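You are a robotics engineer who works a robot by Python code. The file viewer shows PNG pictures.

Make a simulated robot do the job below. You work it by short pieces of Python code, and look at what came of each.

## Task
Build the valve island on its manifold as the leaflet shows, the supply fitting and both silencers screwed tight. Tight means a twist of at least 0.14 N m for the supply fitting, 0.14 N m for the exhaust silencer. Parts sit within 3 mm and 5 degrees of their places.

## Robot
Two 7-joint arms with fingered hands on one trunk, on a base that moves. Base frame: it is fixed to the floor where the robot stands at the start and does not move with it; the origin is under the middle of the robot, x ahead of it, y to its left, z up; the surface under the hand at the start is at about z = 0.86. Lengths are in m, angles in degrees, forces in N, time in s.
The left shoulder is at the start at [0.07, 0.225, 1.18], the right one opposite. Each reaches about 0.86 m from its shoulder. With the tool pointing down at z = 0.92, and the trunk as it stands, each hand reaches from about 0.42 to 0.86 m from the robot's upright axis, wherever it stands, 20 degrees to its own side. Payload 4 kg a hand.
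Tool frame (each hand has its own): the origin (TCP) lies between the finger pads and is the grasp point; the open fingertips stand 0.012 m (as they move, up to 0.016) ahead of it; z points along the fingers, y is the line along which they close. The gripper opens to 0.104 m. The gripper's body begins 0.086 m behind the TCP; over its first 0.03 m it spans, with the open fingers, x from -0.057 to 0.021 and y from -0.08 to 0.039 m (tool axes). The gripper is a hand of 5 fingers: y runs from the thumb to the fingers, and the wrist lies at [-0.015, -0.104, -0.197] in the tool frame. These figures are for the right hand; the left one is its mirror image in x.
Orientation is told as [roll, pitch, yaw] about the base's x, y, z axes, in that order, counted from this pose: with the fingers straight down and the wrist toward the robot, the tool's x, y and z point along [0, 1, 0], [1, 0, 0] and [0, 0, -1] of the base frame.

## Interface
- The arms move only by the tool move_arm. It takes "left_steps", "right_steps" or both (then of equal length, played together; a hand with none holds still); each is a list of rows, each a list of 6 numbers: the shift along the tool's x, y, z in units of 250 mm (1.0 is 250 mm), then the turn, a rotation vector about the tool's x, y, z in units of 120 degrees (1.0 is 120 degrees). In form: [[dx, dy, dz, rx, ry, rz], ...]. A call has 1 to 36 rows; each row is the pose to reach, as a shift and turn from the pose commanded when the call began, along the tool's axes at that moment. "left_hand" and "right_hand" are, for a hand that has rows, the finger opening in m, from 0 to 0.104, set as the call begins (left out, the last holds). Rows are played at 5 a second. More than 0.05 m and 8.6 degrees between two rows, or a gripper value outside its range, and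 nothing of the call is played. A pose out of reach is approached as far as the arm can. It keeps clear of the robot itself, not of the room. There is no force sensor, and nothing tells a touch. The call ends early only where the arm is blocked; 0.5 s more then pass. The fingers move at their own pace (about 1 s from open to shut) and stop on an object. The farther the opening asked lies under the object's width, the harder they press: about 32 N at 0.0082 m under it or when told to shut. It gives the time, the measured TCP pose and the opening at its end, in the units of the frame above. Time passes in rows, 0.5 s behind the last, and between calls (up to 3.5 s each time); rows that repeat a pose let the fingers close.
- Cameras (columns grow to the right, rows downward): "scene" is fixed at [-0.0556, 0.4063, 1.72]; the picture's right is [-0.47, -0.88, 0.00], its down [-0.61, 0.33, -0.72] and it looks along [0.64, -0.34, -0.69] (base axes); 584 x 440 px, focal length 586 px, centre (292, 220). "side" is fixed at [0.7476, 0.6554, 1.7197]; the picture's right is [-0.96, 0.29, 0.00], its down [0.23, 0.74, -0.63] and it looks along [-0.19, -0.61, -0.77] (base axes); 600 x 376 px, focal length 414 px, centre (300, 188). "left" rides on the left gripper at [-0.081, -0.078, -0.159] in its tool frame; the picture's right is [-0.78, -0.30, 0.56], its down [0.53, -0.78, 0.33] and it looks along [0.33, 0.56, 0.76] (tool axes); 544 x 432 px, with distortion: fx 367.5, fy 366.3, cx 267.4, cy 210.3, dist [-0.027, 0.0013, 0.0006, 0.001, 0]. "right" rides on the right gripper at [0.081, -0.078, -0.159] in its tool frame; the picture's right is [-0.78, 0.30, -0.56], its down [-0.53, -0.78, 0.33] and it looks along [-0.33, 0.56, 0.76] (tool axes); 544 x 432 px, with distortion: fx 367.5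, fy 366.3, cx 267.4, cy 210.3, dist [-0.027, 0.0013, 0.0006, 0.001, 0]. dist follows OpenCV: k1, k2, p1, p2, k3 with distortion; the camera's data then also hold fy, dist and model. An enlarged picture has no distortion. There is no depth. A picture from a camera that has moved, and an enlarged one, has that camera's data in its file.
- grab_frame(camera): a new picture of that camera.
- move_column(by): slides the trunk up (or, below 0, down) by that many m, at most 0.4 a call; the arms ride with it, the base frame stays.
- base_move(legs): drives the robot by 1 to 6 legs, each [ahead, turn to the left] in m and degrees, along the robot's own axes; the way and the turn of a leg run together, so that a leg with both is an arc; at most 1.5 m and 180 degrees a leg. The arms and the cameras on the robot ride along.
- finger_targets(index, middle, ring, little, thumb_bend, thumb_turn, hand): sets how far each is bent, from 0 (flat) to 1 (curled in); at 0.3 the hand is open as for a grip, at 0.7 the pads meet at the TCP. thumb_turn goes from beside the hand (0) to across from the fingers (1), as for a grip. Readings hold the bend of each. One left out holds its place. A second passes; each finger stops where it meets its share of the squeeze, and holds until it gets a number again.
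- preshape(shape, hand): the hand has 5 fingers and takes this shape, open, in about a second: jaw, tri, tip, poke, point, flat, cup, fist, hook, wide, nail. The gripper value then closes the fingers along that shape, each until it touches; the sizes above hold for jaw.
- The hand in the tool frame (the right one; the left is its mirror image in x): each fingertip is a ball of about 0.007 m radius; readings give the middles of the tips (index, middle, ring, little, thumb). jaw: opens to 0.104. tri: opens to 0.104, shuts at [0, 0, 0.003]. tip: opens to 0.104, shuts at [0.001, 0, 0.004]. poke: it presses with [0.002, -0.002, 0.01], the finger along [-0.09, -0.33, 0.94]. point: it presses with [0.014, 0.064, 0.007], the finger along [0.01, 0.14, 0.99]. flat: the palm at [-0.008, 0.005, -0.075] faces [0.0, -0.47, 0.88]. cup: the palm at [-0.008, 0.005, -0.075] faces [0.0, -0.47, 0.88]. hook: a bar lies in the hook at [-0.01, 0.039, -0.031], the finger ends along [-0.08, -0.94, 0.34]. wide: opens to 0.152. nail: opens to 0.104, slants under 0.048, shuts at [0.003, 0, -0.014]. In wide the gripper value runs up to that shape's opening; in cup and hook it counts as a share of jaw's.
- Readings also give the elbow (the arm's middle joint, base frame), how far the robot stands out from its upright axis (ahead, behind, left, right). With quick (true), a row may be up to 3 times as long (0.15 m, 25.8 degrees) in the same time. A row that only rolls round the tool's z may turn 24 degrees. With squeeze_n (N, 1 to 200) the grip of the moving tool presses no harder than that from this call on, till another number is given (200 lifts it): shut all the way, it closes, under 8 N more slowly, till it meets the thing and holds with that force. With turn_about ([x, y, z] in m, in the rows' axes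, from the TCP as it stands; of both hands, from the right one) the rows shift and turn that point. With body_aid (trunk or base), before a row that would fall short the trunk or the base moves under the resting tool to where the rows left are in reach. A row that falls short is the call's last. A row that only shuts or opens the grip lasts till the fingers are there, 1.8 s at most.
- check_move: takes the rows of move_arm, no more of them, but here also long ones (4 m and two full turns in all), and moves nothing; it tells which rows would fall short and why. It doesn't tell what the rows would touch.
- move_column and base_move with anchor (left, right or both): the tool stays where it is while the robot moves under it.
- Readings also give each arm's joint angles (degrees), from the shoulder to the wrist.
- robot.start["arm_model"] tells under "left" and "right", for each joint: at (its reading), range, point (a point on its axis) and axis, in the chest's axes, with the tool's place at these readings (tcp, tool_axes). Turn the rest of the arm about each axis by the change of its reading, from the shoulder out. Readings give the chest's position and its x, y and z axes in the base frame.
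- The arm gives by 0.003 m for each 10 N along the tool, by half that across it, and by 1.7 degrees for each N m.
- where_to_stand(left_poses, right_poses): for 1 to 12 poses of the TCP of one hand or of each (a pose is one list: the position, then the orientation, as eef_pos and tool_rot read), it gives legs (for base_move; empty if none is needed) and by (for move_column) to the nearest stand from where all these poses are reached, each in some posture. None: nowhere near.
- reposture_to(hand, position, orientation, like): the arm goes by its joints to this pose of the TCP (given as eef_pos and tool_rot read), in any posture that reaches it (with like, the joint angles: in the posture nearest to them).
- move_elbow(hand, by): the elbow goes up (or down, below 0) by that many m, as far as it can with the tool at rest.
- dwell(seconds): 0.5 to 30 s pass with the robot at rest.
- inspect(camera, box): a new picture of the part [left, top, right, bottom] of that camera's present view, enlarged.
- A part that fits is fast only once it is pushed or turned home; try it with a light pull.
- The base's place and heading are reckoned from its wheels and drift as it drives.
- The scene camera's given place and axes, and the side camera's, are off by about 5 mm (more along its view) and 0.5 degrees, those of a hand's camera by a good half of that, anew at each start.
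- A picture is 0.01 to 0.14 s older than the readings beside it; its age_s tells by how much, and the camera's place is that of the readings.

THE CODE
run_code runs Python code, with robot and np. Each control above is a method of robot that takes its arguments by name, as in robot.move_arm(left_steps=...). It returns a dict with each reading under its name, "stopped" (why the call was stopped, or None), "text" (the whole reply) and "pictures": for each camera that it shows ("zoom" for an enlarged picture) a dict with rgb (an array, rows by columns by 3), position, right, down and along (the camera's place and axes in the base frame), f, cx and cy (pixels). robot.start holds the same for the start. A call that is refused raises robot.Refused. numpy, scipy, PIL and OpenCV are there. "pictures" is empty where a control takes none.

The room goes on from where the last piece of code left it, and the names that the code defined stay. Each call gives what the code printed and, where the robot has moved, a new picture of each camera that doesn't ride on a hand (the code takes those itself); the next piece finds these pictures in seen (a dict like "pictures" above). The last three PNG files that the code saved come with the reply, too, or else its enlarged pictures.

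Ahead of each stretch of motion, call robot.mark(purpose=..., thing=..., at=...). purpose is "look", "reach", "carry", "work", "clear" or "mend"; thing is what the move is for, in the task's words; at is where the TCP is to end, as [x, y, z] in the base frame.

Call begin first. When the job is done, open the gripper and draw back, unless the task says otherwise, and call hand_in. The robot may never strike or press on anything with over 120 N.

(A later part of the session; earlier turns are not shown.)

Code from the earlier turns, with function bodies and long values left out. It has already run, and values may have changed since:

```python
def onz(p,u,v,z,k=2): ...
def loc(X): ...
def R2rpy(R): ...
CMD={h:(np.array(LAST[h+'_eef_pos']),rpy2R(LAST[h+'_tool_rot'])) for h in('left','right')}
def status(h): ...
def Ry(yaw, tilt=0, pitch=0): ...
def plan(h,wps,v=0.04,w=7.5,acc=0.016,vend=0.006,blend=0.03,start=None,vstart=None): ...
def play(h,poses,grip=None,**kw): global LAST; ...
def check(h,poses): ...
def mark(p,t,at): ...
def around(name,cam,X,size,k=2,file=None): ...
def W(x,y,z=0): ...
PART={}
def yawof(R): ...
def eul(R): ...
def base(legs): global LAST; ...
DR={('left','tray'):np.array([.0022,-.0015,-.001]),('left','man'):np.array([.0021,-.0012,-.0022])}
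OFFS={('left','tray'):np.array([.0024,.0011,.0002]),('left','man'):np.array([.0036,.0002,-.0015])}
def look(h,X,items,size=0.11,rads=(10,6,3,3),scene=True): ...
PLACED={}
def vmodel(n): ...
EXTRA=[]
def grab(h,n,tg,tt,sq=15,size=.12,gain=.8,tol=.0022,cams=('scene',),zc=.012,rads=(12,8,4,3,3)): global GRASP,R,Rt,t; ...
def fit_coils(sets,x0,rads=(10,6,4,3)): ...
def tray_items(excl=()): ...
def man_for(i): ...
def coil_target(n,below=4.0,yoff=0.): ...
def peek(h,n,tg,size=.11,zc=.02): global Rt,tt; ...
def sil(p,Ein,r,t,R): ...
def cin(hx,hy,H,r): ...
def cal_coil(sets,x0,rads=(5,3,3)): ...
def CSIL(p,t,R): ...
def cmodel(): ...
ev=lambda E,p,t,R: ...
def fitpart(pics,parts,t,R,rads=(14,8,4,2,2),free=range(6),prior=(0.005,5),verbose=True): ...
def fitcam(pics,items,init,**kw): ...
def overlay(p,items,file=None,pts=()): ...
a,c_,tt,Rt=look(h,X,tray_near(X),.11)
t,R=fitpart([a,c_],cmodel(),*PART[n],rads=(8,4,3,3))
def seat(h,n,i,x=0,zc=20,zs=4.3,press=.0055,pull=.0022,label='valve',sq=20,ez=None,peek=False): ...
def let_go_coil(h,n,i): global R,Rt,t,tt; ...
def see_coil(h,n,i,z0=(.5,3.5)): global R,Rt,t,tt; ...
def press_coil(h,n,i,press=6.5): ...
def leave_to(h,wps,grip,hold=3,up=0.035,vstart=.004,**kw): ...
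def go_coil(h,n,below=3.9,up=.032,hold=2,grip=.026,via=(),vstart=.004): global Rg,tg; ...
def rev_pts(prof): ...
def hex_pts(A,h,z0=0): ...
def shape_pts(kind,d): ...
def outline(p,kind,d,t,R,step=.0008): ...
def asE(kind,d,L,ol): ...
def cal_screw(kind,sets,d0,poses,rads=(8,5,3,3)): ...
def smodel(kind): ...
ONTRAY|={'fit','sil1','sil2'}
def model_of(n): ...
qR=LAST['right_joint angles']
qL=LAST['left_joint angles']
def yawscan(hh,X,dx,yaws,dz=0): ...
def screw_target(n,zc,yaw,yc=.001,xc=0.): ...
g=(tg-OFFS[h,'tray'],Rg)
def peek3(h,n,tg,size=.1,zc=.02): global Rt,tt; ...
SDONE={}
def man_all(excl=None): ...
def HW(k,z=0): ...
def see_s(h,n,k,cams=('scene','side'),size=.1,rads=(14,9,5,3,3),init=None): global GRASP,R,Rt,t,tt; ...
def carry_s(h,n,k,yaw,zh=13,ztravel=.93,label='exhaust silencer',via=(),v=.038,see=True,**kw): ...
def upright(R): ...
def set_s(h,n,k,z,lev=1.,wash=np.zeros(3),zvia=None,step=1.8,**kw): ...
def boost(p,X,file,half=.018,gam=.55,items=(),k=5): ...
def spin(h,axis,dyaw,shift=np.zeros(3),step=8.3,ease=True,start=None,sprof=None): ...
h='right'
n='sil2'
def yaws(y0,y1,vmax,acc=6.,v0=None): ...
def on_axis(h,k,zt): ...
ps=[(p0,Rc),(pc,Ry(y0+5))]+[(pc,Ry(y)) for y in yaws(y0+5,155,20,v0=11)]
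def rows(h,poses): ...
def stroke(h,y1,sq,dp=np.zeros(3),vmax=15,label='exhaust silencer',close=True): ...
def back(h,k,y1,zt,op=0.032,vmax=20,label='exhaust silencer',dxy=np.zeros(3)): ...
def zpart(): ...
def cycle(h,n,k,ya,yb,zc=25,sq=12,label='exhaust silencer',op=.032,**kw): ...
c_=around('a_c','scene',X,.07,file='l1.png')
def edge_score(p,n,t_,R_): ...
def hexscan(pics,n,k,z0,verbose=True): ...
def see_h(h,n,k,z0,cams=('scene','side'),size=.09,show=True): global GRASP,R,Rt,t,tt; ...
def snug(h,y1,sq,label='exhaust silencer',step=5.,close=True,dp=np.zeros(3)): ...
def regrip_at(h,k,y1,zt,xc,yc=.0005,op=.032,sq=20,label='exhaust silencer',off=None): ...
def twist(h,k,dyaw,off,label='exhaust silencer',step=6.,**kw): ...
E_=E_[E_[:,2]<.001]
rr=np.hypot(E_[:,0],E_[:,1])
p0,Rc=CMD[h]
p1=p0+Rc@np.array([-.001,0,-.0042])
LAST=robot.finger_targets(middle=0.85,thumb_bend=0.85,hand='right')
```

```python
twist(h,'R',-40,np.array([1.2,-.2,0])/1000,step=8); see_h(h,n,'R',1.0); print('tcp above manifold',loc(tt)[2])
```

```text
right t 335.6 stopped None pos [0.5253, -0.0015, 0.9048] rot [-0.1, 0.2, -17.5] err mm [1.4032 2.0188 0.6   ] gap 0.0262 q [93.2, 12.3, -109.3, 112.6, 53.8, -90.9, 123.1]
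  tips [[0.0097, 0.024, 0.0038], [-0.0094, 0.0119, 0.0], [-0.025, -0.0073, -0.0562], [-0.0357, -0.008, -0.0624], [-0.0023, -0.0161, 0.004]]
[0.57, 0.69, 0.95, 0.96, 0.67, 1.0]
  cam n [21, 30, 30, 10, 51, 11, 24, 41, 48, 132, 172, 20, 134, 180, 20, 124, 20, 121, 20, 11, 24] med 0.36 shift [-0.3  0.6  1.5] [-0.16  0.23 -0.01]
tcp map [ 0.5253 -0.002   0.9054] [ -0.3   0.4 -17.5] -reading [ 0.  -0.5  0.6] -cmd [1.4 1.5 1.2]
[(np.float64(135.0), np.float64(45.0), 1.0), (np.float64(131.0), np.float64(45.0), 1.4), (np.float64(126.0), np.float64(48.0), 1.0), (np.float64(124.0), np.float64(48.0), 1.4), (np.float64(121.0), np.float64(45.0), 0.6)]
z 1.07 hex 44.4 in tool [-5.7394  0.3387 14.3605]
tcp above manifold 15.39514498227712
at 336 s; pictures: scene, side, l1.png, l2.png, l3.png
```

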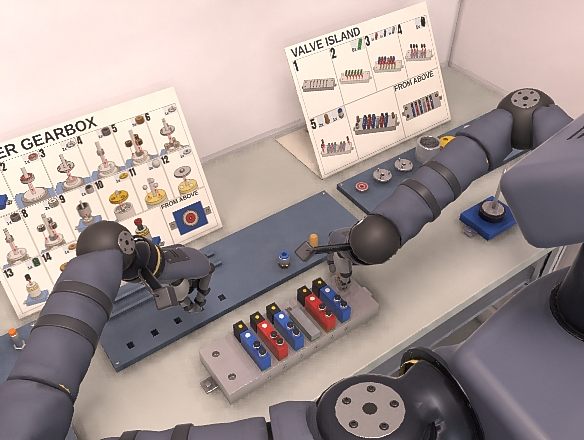

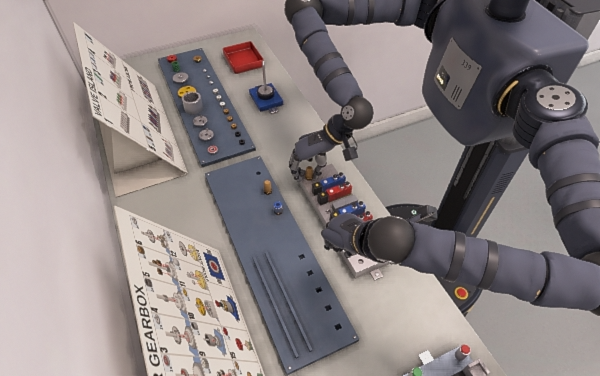

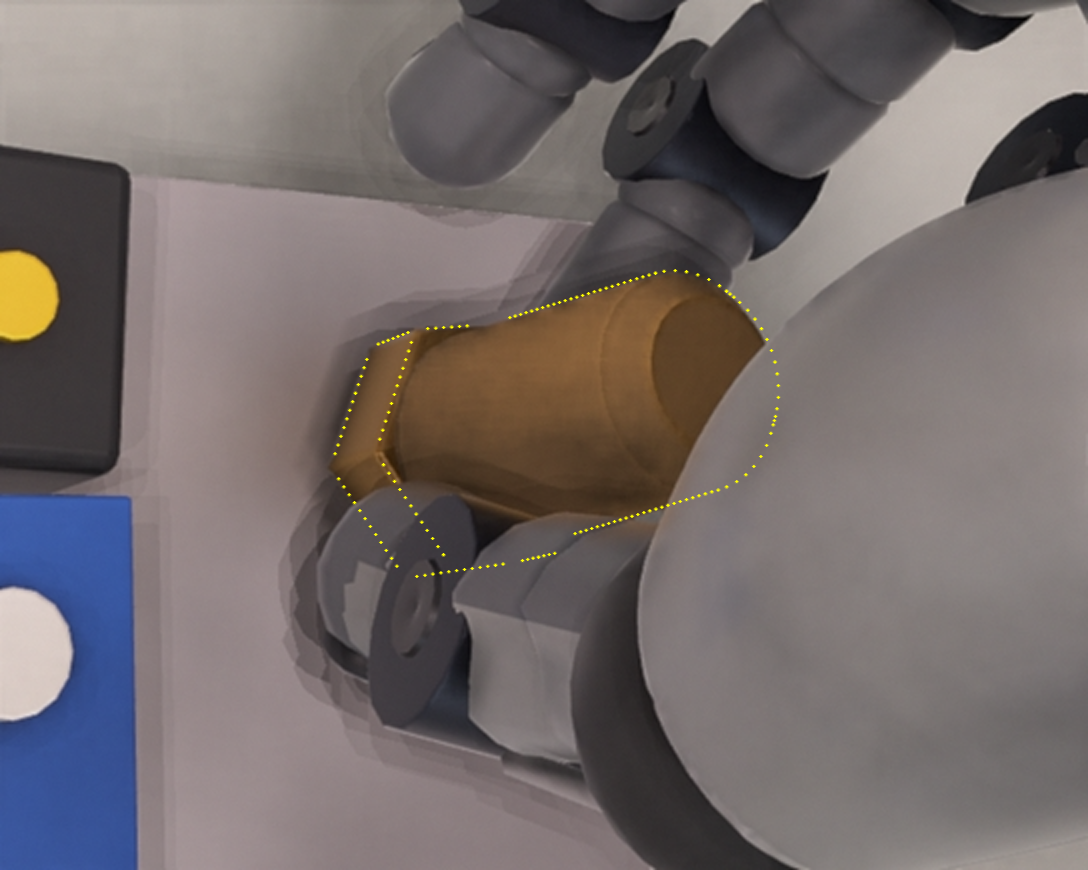

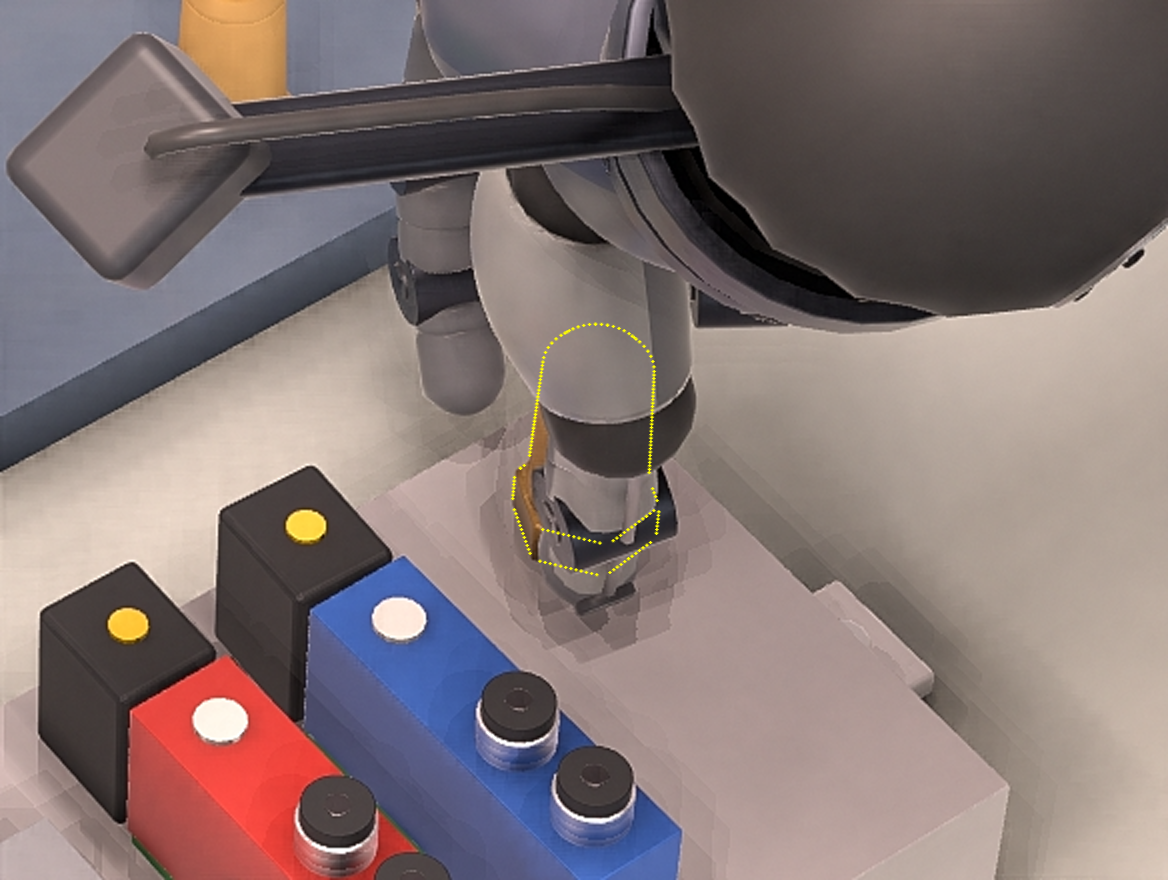

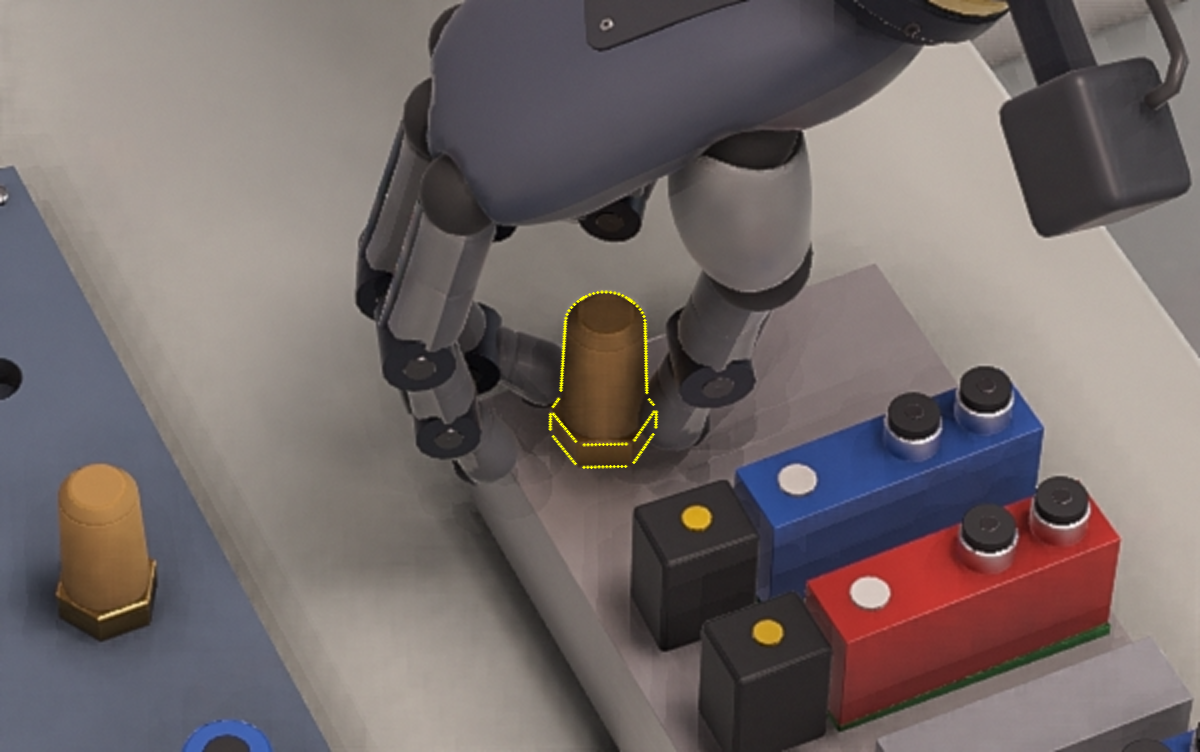

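```python
SDONE['R']='sil2'; PLACED['R']=(t.copy(),R.copy())
```

```text
at 336 s; pictures: none, as the robot has not moved
```

```python
print(LAST['chest position'],LAST['right_joint angles'],LAST['left_joint angles'],qR,qL)
for k in ['R','Lnear','Lfar']:
    print(k,'right',yawscan('right',HW(k,30),.057,list(range(-100,261,20)),dz=.015))
for k in ['Lnear','Lfar']:
    print(k,'right dx0',yawscan('right',HW(k,30),0.0,list(range(-100,261,20)),dz=.015))
for k in ['Lnear','Lfar']:
    for dx in (.057,0,-.05): print(k,'left',dx,yawscan('left',HW(k,30),dx,list(range(-240,121,20)),dz=.015))
for n_ in ['fit','sil1']:
    print(n_,'right',yawscan('right',PART[n_][0]+[0,0,.025],.057,list(range(-100,261,20)),dz=.015))
```

```text
[0.0595, 0.0001, 1.1907] [93.2, 12.3, -109.3, 112.6, 53.8, -90.9, 123.1] [77.2, 71.8, -78.1, 106.3, 112.1, -63.5, -46.7] [86.4, 34.4, -81.0, 70.6, 117.0, -77.0, -61.8] [74.4, 67.9, -81.4, 113.9, 106.8, -57.9, -44.1]
R right -100:0 -80:5 -60:16 -40:20 -20:23 0:25 20:23 40:25 60:30 80:37 100:46 120:39 140:30 160:21 180:14 200:9 220:7 240:4 260:-1
Lnear right -100:-1 -80:-1 -60:-1 -40:-1 -20:-1 0:-1 20:3 40:9 60:13 80:15 100:14 120:10 140:3 160:-1 180:-1 200:-1 220:-1 240:-1 260:-1
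Lfar right -100:-1 -80:-1 -60:-1 -40:-1 -20:-1 0:-1 20:4 40:9 60:13 80:14 100:11 120:5 140:-1 160:-1 180:-1 200:-1 220:-1 240:-1 260:-1
Lnear right dx0 -100:-1 -80:-1 -60:-1 -40:-1 -20:-1 0:-1 20:5 40:10 60:14 80:15 100:12 120:6 140:-1 160:-1 180:-1 200:-1 220:-1 240:-1 260:-1
Lfar right dx0 -100:-1 -80:-1 -60:-1 -40:-1 -20:-1 0:-1 20:4 40:9 60:11 80:11 100:6 120:-1 140:-1 160:-1 180:-1 200:-1 220:-1 240:-1 260:-1
Lnear left 0.057 -240:6 -220:13 -200:13 -180:16 -160:20 -140:26 -120:33 -100:28 -80:21 -60:14 -40:7 -20:1 0:-1 20:-1 40:-1 60:4 80:2 100:-1 120:-1
Lnear left 0 -240:-1 -220:10 -200:11 -180:13 -160:17 -140:23 -120:30 -100:39 -80:32 -60:24 -40:17 -20:11 0:7 20:7 40:10 60:13 80:12 100:0 120:-1
Lnear left -0.05 -240:-1 -220:2 -200:8 -180:10 -160:13 -140:19 -120:27 -100:36 -80:43 -60:35 -40:27 -20:21 0:17 20:17 40:20 60:15 80:14 100:6 120:0
Lfar left 0.057 -240:-1 -220:10 -200:11 -180:13 -160:17 -140:23 -120:30 -100:39 -80:32 -60:24 -40:16 -20:10 0:7 20:6 40:9 60:12 80:12 100:0 120:-1
Lfar left 0 -240:-1 -220:1 -200:8 -180:9 -160:13 -140:19 -120:27 -100:36 -80:44 -60:36 -40:28 -20:21 0:18 20:17 40:19 60:15 80:14 100:7 120:0
Lfar left -0.05 -240:-1 -220:-1 -200:5 -180:5 -160:9 -140:15 -120:23 -100:32 -80:46 -60:47 -40:38 -20:32 0:28 20:27 40:24 60:18 80:16 100:15 120:4
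fit right -100:-1 -80:3 -60:10 -40:17 -20:24 0:31 20:35 40:38 60:40 80:38 100:32 120:24 140:8 160:-1 180:-1 200:-1 220:-1 240:-1 260:-1
sil1 right -100:6 -80:12 -60:17 -40:22 -20:28 0:32 20:40 40:48 60:48 80:47 100:41 120:30 140:17 160:-1 180:-1 200:-1 220:-1 240:-1 260:-1
at 336 s; pictures: none, as the robot has not moved
```

```python
sc=robot.grab_frame(camera='scene')['pictures']['scene']; sc['cam']='scene'; sd=robot.grab_frame(camera='side')['pictures']['side']; sd['cam']='side'
print('rod base',onz(sd,(267,95),0.885),onz(sc,(490,210),0.885))
for n_ in ['fit','sil1']:
    print(n_,'left',yawscan('left',PART[n_][0]+[0,0,.025],-.015,list(range(-160,101,20)),dz=.012))
for k in ['Lnear','Lfar']: print(k,yawscan('left',HW(k,30),-.015,list(range(-200,101,20)),dz=.012))
p0,Rc=CMD[h]; g=np.array([.51,-.23,1.0])
ps=[(p0,Rc)]+plan(h,[(p0+[0,0,.055],Rc),(g,Ry(15))],vstart=.005,blend=.03,v=.045)
print(len(ps),check(h,ps))
```

```text
Traceback (most recent call last):
  File "code163", line 3, in <module>
    print('rod base',onz(sd,(267,95),0.885),onz(sc,(490,210),0.885))
                     ~~~^^^^^^^^^^^^^^^^^^^
TypeError: onz() missing 1 required positional argument: 'z'
at 336 s; pictures: none, as the robot has not moved
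```

```python
print('rod base',onz(sd,267,95,0.885),onz(sc,490,210,0.885))
for n_ in ['fit','sil1']:
    print(n_,'left',yawscan('left',PART[n_][0]+[0,0,.025],-.015,list(range(-160,101,20)),dz=.012))
for k in ['Lnear','Lfar']: print(k,yawscan('left',HW(k,30),-.015,list(range(-200,101,20)),dz=.012))
p0,Rc=CMD[h]; g=np.array([.51,-.23,1.0])
ps=[(p0,Rc)]+plan(h,[(p0+[0,0,.055],Rc),(g,Ry(15))],vstart=.005,blend=.03,v=.045)
print(len(ps),check(h,ps))
```

```text
rod base [ 0.9337 -0.774   0.885 ] [ 1.162  -0.1012  0.885 ]
fit left -160:-1 -140:-1 -120:-1 -100:34 -80:43 -60:47 -40:49 -20:47 0:37 20:32 40:25 60:19 80:13 100:1
sil1 left -160:-1 -140:-1 -120:-1 -100:21 -80:33 -60:37 -40:39 -20:37 0:33 20:28 40:21 60:11 80:-1 100:-1
Lnear -200:10 -180:12 -160:16 -140:22 -120:29 -100:38 -80:35 -60:27 -40:20 -20:14 0:10 20:10 40:13 60:13 80:13 100:1
Lfar -200:7 -180:8 -160:12 -140:18 -120:25 -100:34 -80:47 -60:39 -40:31 -20:24 0:20 20:20 40:19 60:16 80:15 100:9
11 every row is in reach
right fingertips at the last pose, as now bent (base frame): [[0.532, -0.214, 0.997], [0.526, -0.236, 1.001], [0.511, -0.255, 1.057], [0.513, -0.266, 1.063], [0.497, -0.235, 0.997]]
at 336 s; pictures: scene, side
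```

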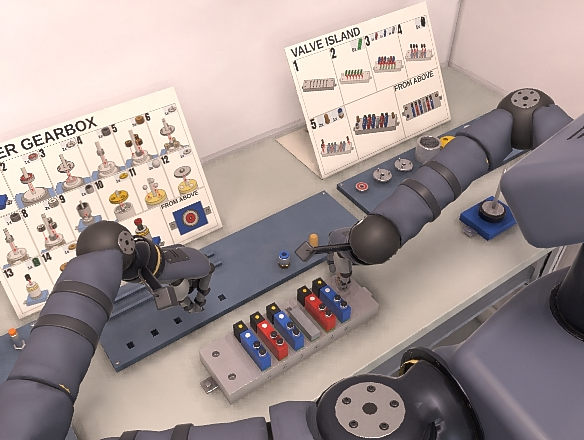

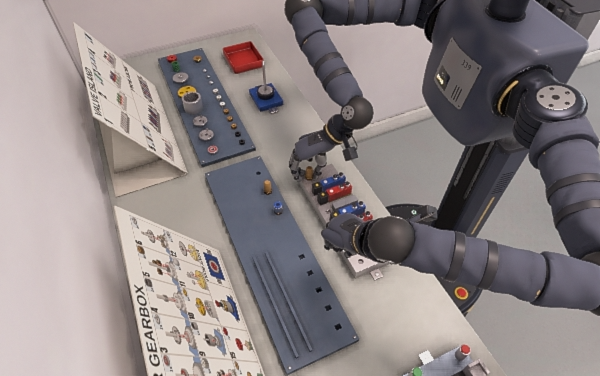

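```python
rod=onz(sd,267,95,0.885,1); print('rod',rod,onz(sc,490,210,0.885,1)); assert np.linalg.norm(rod[:2]-g[:2])>.13
mark('clear','exhaust silencer',g)
play(h,ps,0.038); status(h)
X=HW('R',18); c_=around('a_c','scene',X,.09); s_=around('a_s','side',X,.09)
t,R=hexscan([c_,s_],n,'R',1.0); print(zpart(),yawof(R)); PLACED['R']=(t.copy(),R.copy())
for j,p in enumerate([c_,s_]): overlay(p,[(E,kk,t,R) for E,kk in model_of(n)],'l%d.png'%(j+1))
```

```text
rod [ 0.5442 -0.3741  0.885 ] [ 0.5511 -0.3887  0.885 ]
right t 339.0 stopped None pos [0.5109, -0.2294, 1.0008] rot [0.2, -0.1, 15.5] err mm [0.9 0.6 0.8] gap 0.039 q [109.1, 71.6, -109.7, 133.6, 63.6, -60.3, 54.8]
  tips [[0.0091, 0.0264, 0.0037], [-0.0081, 0.0255, 0.0041], [-0.025, -0.0073, -0.0562], [-0.0357, -0.008, -0.0624], [-0.0007, -0.0274, 0.0034]]
[(np.float64(153.0), np.float64(45.0), 1.0), (np.float64(147.0), np.float64(42.0), 1.0), (np.float64(145.0), np.float64(45.0), 0.6), (np.float64(139.0), np.float64(48.0), 1.0), (np.float64(137.0), np.float64(42.0), 0.6)]
1.0416314271157745 43.55333228277789
at 339 s; pictures: scene, side, l1.png, l2.png
```

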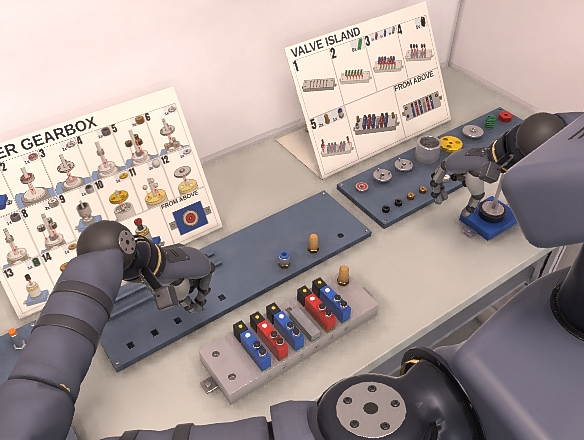

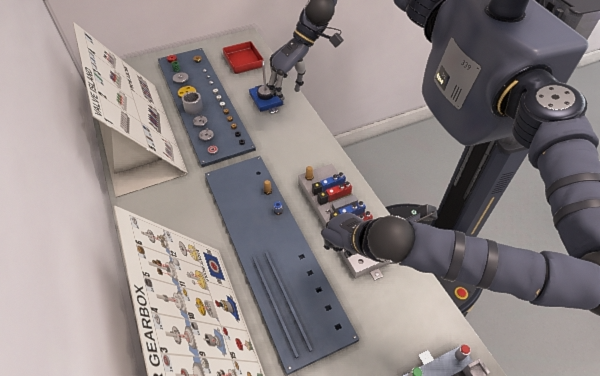

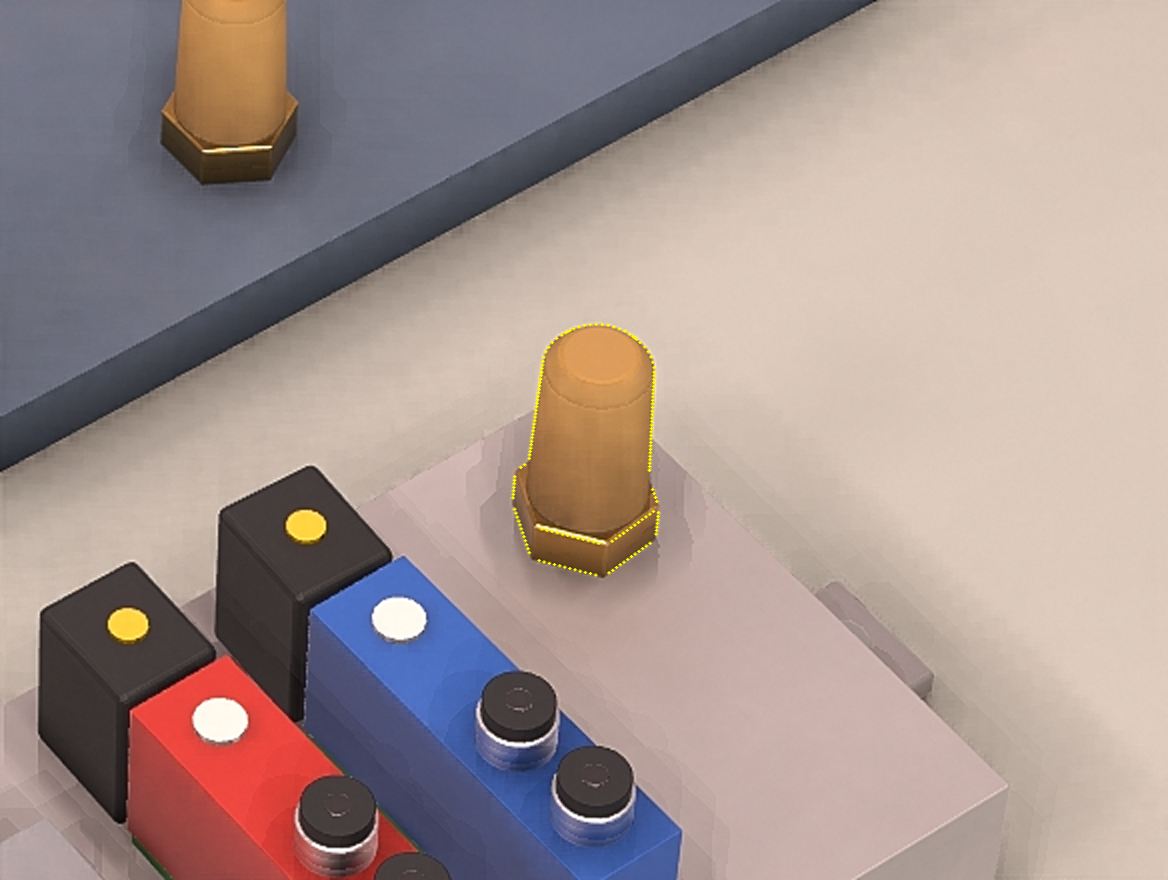

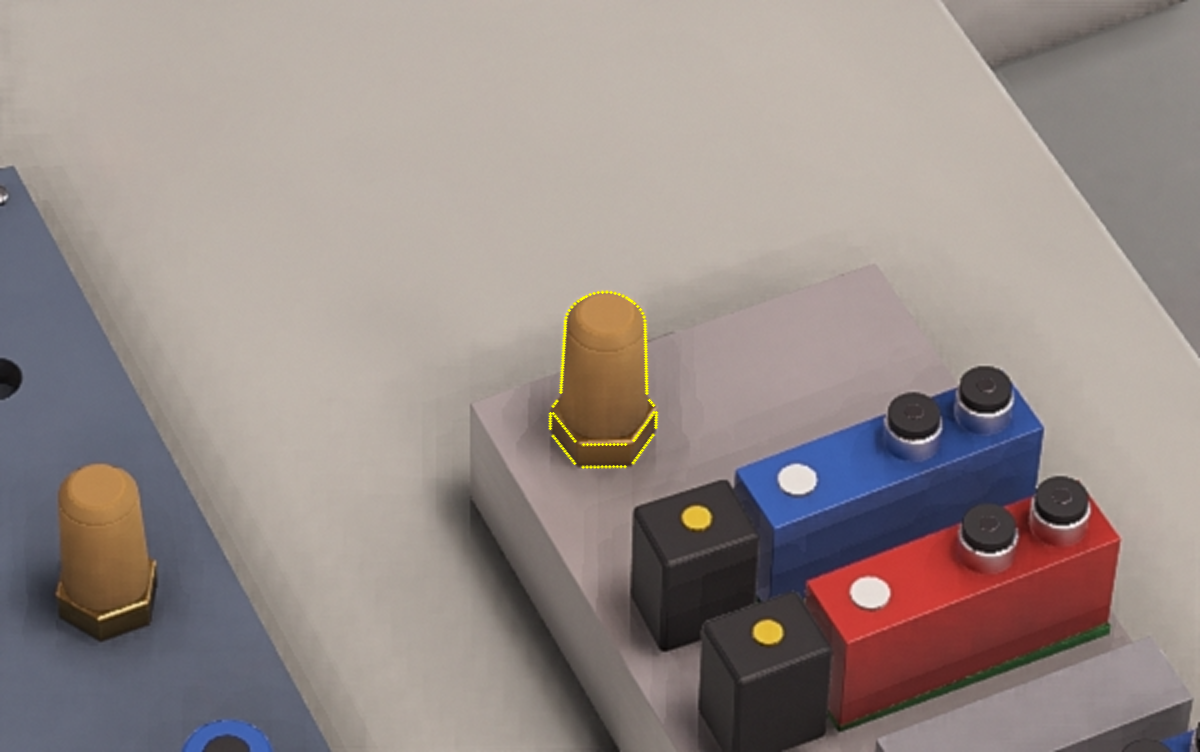

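```python
h='left'; n='fit'
mark('reach','supply fitting',PART['fit'][0]+[0,0,.024])
LAST=robot.preshape(shape='tri',hand='left'); base([[-0.072,0]]); status('left'); print(CMD['left'][0],R2rpy(CMD['left'][1]),LAST['chest position'])
print(EXTRA and len(EXTRA), ONTRAY)
X=W(10,20,10); a,c_,tt,Rt=look('left',X,man_all(),.14,rads=(16,10,6,3,3)); overlay(a,man_all(),'l1.png')
```

```text
None [-0.011  -0.0014 -0.1   ]
left t 341.8 stopped None pos [0.4603, 0.2709, 0.9751] rot [0.0, 0.0, -74.7] err mm [1.6718 1.5799 0.1   ] gap 0.0981 q [77.3, 71.8, -78.1, 106.3, 112.1, -63.6, -46.6]
  tips [[-0.0089, 0.0594, 0.0027], [0.0078, 0.059, 0.0042], [0.0241, -0.0068, -0.0557], [0.0361, -0.0083, -0.0619], [-0.0013, -0.0595, 0.0007]]
[0.4586 0.2693 0.975 ] [  0.    0.  -74.9] [-0.01, 0.0008, 1.1919]
[] {'sil1', 'fit'}
  cam n [60, 67, 188, 294, 20, 13, 18, 65, 132, 20, 55, 65, 111, 20, 60, 79, 127, 192, 20, 13, 15, 40, 117, 20, 8, 82, 198, 187, 294, 20, 167, 284, 20, 57, 255, 11, 116, 266, 20, 124, 242, 20, 30, 36, 41, 65, 62, 20, 19] med 0.43 shift [ 1.2 -0.2 -0.7] [ 0.06 -0.08 -0.19]
tcp map [0.4637 0.2692 0.9725] [ -0.1   0.4 -74.9] -reading [ 3.4 -1.7 -2.6] -cmd [ 5.1 -0.1 -2.5]
at 342 s; pictures: scene, side, l1.png
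```

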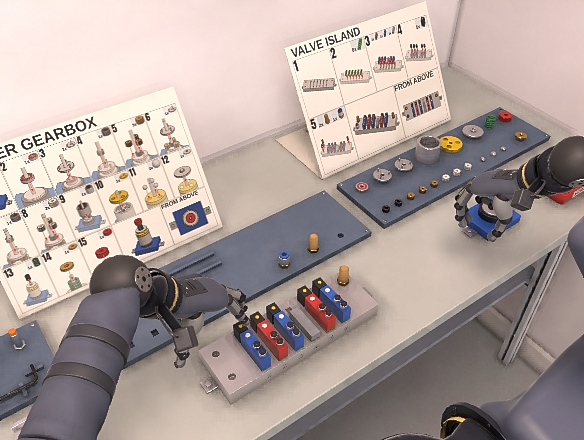

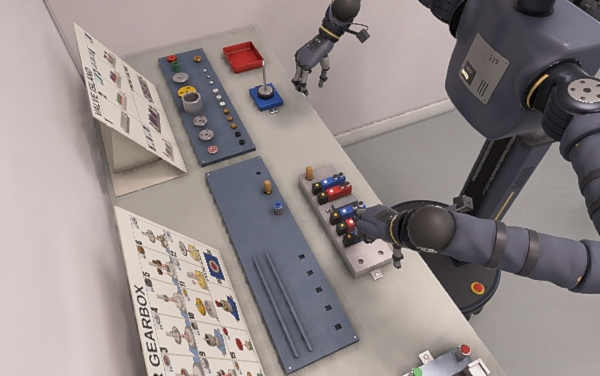

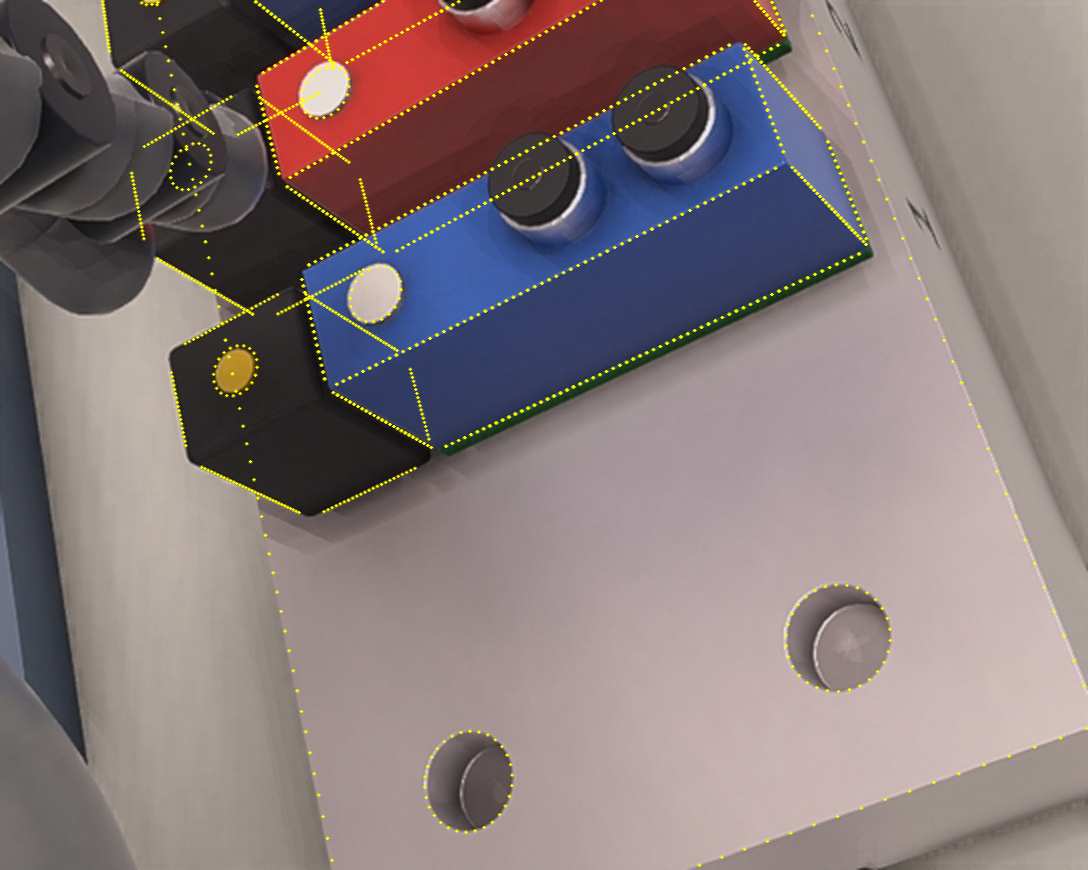

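```python
OFFS['left','man']=np.array([4.6,0,-1.2])/1000; OFFS['left','tray']=np.array([4.4,.6,-1.0])/1000; DR['left','tray']=np.array([3.,-1.6,-1.6])/1000
tg,Rg=screw_target('fit',.0205,45,yc=.0007,xc=0.)
for k,ya,yb in [('Lnear',60,-180),('Lfar',60,-180)]:
    P=HW(k,30)-OFFS['left','man']
    ps=[(tg+[0,0,.05],Ry(-15)),(tg,Rg),(tg+[0,0,.06],Rg),(P+[0,0,.04],Ry(ya)),(P,Ry(ya))]+[(P,Ry(y)) for y in np.arange(ya-20,yb-1,-20)]+[(P,Ry(y)) for y in np.arange(yb+20,ya+1,20)]
    print(k,len(ps),check('left',ps).split('\n')[0])
```

```text
Lnear 29 every row is in reach
Lfar 29 every row is in reach
at 342 s; pictures: scene, side
```

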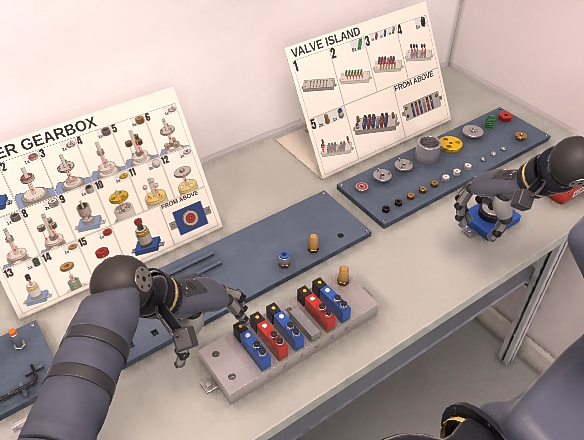

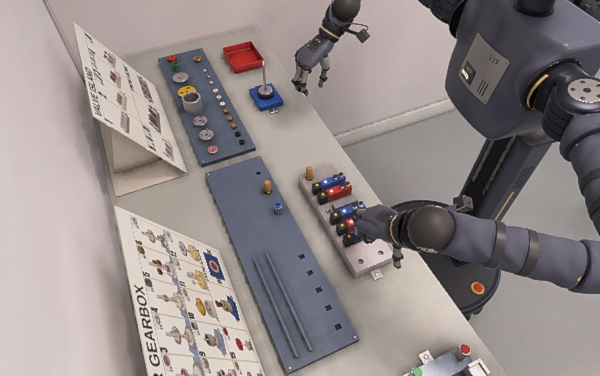

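```python
tg,Rg=screw_target('fit',.0205,50,yc=.0007,xc=-.0002)
g=tg-OFFS['left','tray']; p0,Rc=CMD[h]
ps=plan(h,[(np.array([.55,.16,.985]),Ry(-10)),(g+[0,0,.06],Rg),(g,Rg)],v=.04,w=8.3,vend=.003,acc=.014,blend=.03)
c=check(h,ps); print(len(ps),c); assert c.startswith('every row')
mark('reach','supply fitting',tg); play(h,ps,0.038); status(h); peek3(h,'fit',tg,zc=.016)
print('part in tool',Rt.T@(PART['fit'][0]-tt)*1000)
```

```text
20 every row is in reach
left fingertips at the last pose, as now bent (base frame): [[0.667, 0.101, 0.895], [0.655, 0.112, 0.894], [0.599, 0.073, 0.954], [0.59, 0.079, 0.96], [0.585, 0.015, 0.897]]
left t 346.1 stopped None pos [0.6225, 0.0623, 0.8977] rot [0.0, 0.1, 50.1] err mm [ 0.9462  1.9173 -0.2   ] gap 0.0371 q [76.2, 8.5, -86.3, 69.8, 42.0, -100.0, 109.2]
  tips [[-0.0075, 0.0263, 0.0038], [0.0091, 0.0252, 0.004], [0.0257, -0.0072, -0.0545], [0.0352, -0.0079, -0.0608], [-0.0001, -0.0261, 0.0025]]
  cam n [140, 20, 136, 16, 140] med 0.39 shift [-1.2  0.1  1.3] [-0.21  0.09 -0.02]
tcp map [0.6243 0.0608 0.8974] [ 0.3  0.2 50.1] -reading [ 1.8 -1.5 -0.3] -cmd [ 2.7  0.4 -0.5]
to go [ 1.6838  0.1948 -0.5   ]
part in tool [-1.5029  2.0362 24.4835]
at 346 s; pictures: scene, side, l1.png, l2.png, l3.png
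```

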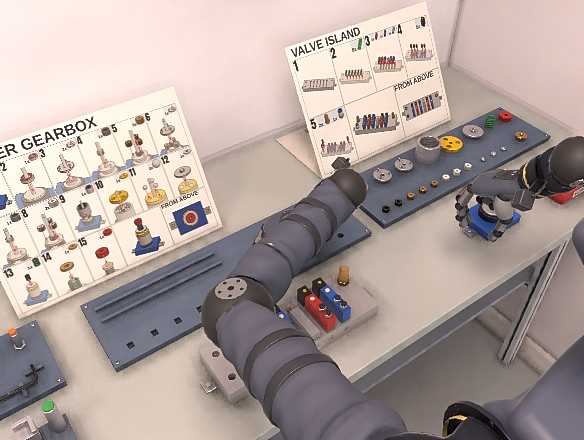

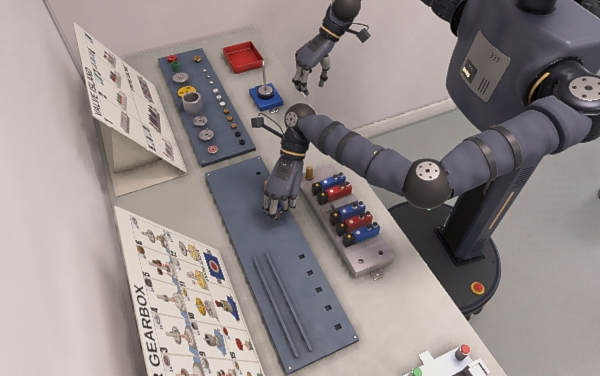

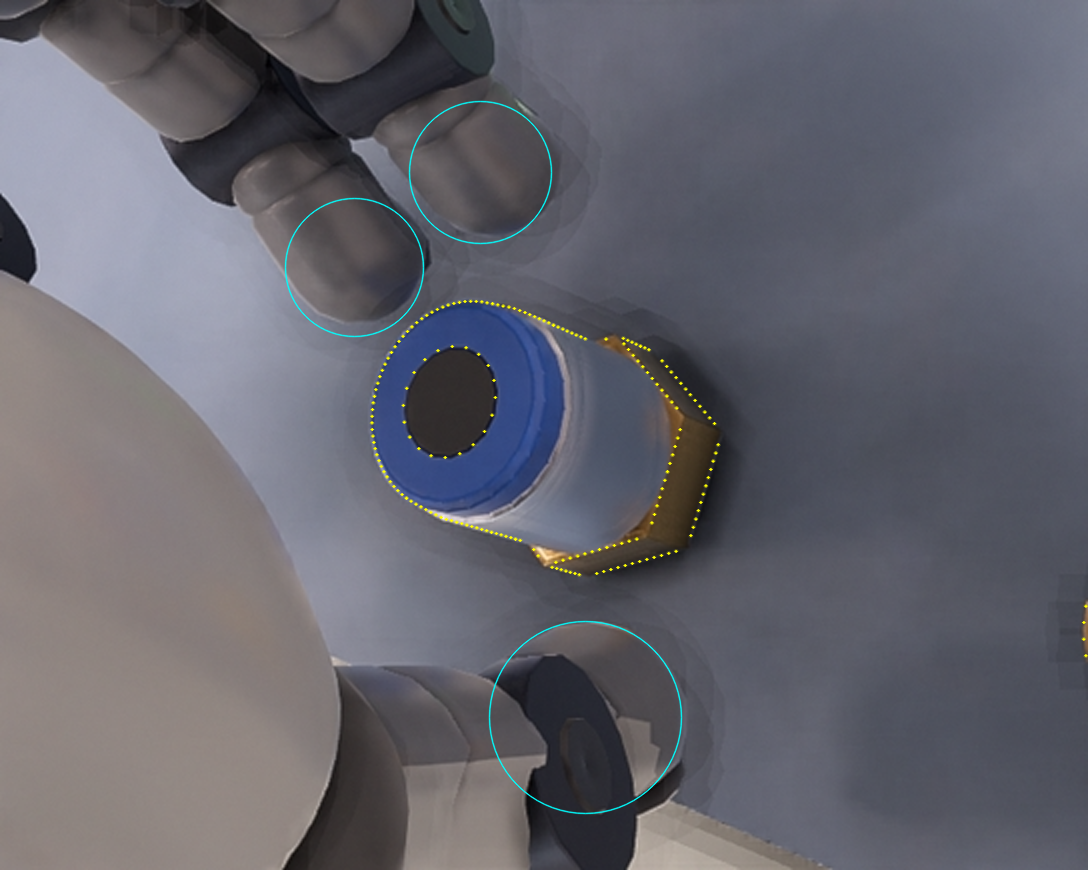

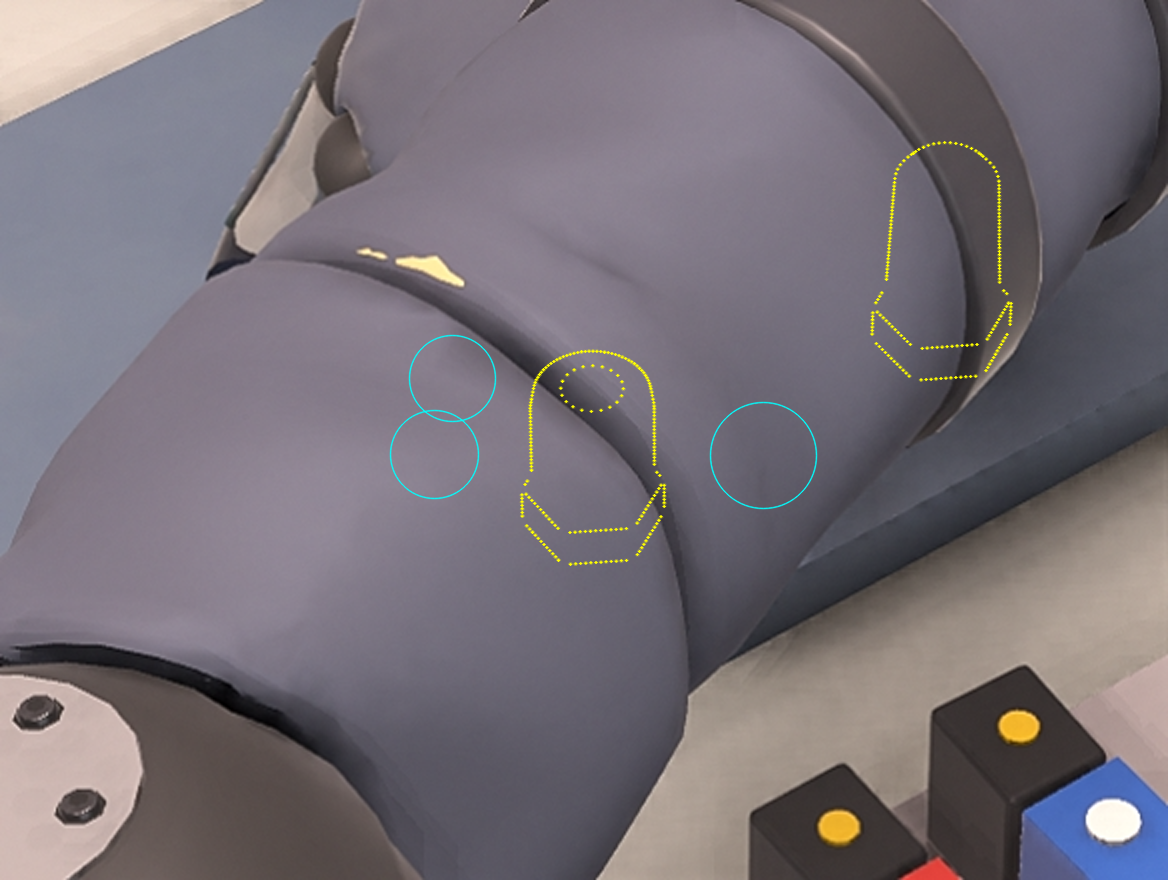

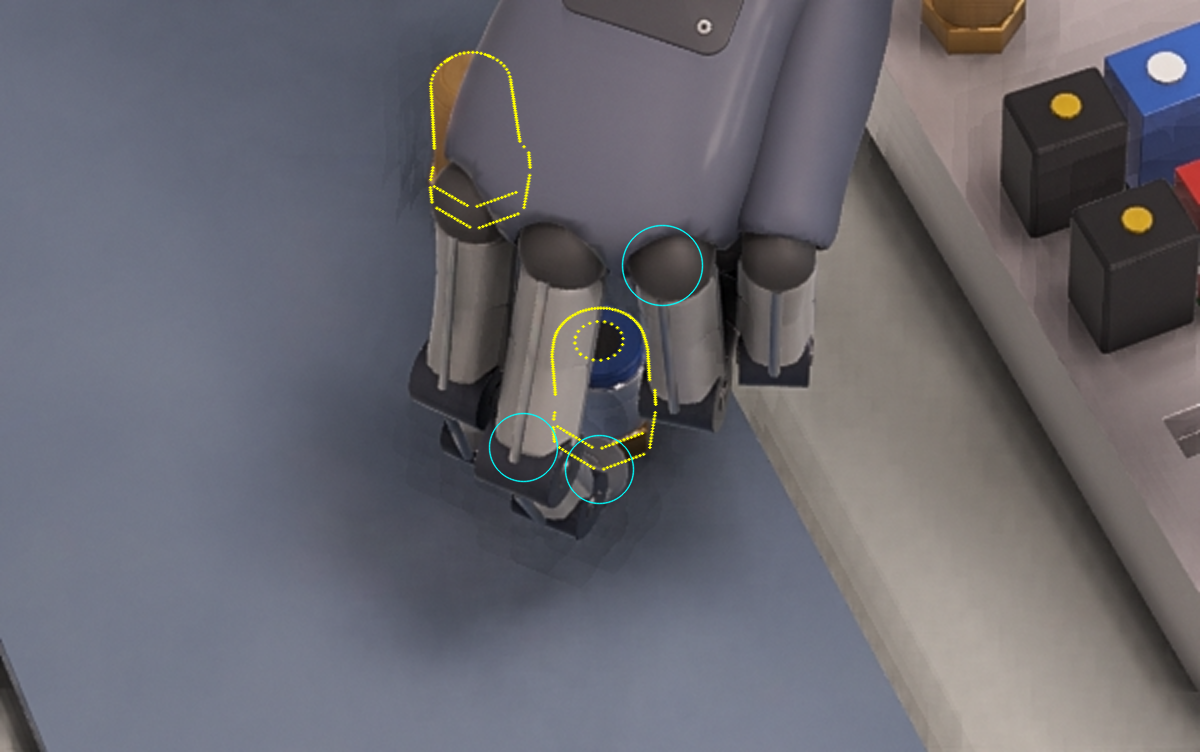

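```python
tg,Rg=screw_target('fit',.0205,50,yc=.0015,xc=0.); print((tg-tt)*1000)
grab(h,'fit',tg,tt,sq=8,tol=.001,gain=1.0,cams=(),size=.1)
```

```text
[ 1.3227 -0.5466 -0.5   ]
left t 347.7 stopped None pos [0.6244, 0.0612, 0.8973] rot [0.0, 0.1, 50.1] err mm [ 1.5234  1.3639 -0.1   ] gap 0.0126 q [76.1, 8.1, -86.3, 69.1, 41.9, -99.7, 109.1]
  tips [[-0.0076, 0.0153, 0.004], [0.0076, 0.0154, 0.0039], [0.0252, -0.0075, -0.0572], [0.0352, -0.0077, -0.0626], [0.0009, -0.0125, 0.0031]]
  cam n [9, 141] med 0.21 shift [-1.5 -0.3  0. ] [-0.11  0.12 -0.05]
tcp map [0.6256 0.0593 0.8961] [ 0.4  0.2 50.1] -reading [ 1.2 -1.9 -1.2] -cmd [ 2.7 -0.6 -1.3]
  fit n [124, 20] med 0.43 bias [ 0.  -0.1]
[0.6273 0.0615 0.8738] [0.5758 0.1063 8.5687] moved [0.7526 0.1012 0.8915] in tool [-0.0756  2.8921 22.3292]
at 348 s; pictures: scene, side, l1.png
```

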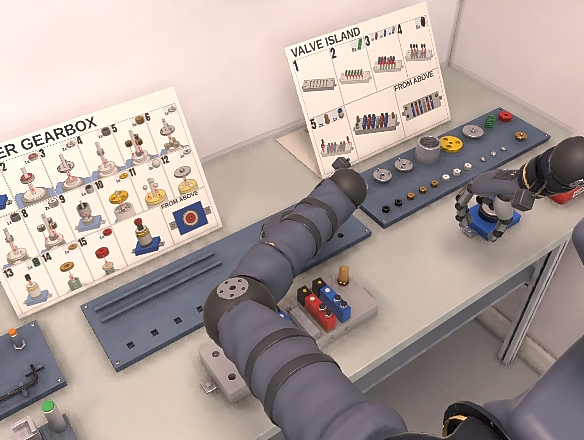

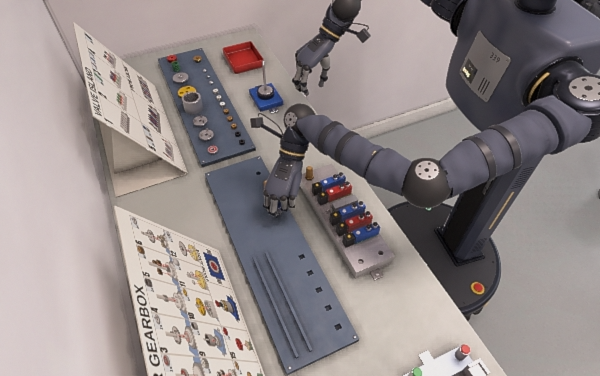

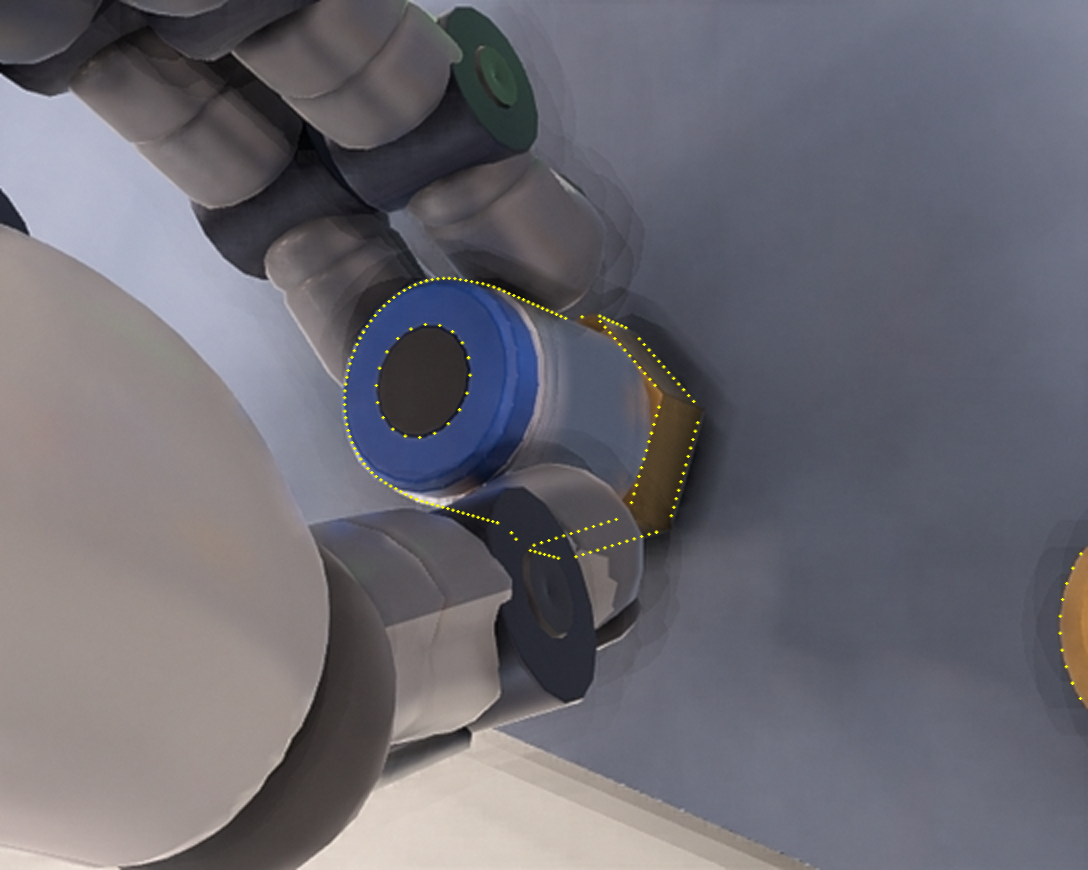

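```python
OFFS['left','man']=np.array([3.4,0,-1.0])/1000
carry_s(h,'fit','Lnear',58,zh=12.5,ztravel=.955,label='supply fitting',v=.04,cams=('side',))
```

```text
left t 351.2 stopped None pos [0.4326, 0.2521, 0.9257] rot [-0.5, 0.7, 58.1] err mm [ 0.3288  1.0639 -0.1532] gap 0.013 q [76.4, 51.6, -90.5, 127.6, 49.4, -111.0, 130.5]
  tips [[-0.0086, 0.0137, 0.004], [0.0089, 0.0139, 0.0035], [0.025, -0.0049, -0.0658], [0.0369, -0.006, -0.0707], [0.0009, -0.0125, 0.0031]]
  cam n [13, 24, 47, 67, 26, 47, 158, 268, 20, 60, 60, 187, 270, 20, 36, 119, 20, 83, 20, 30, 34, 27, 34, 79, 20, 113, 20] med 0.41 shift [-1.5  0.7  1.5] [-0.79  0.44 -0.06]
tcp map [0.4337 0.2513 0.9251] [-0.2  1.5 58. ] -reading [ 1.1 -0.8 -0.6] -cmd [ 1.4  0.3 -0.8]
  fit n [145, 13, 55, 0] med 0.47 bias [0.  0.3 0.  0. ]
at [-2.5218 -0.39   12.7013] lean x,y [0.1956 3.0852] hex 16.7 | in tool [-0.1677  2.2002 22.3305] change [-0.0921 -0.6918  0.0013] [ 1.5271 -1.7306 -0.1717]
at 351 s; pictures: scene, side, l1.png, l2.png, l3.png
```

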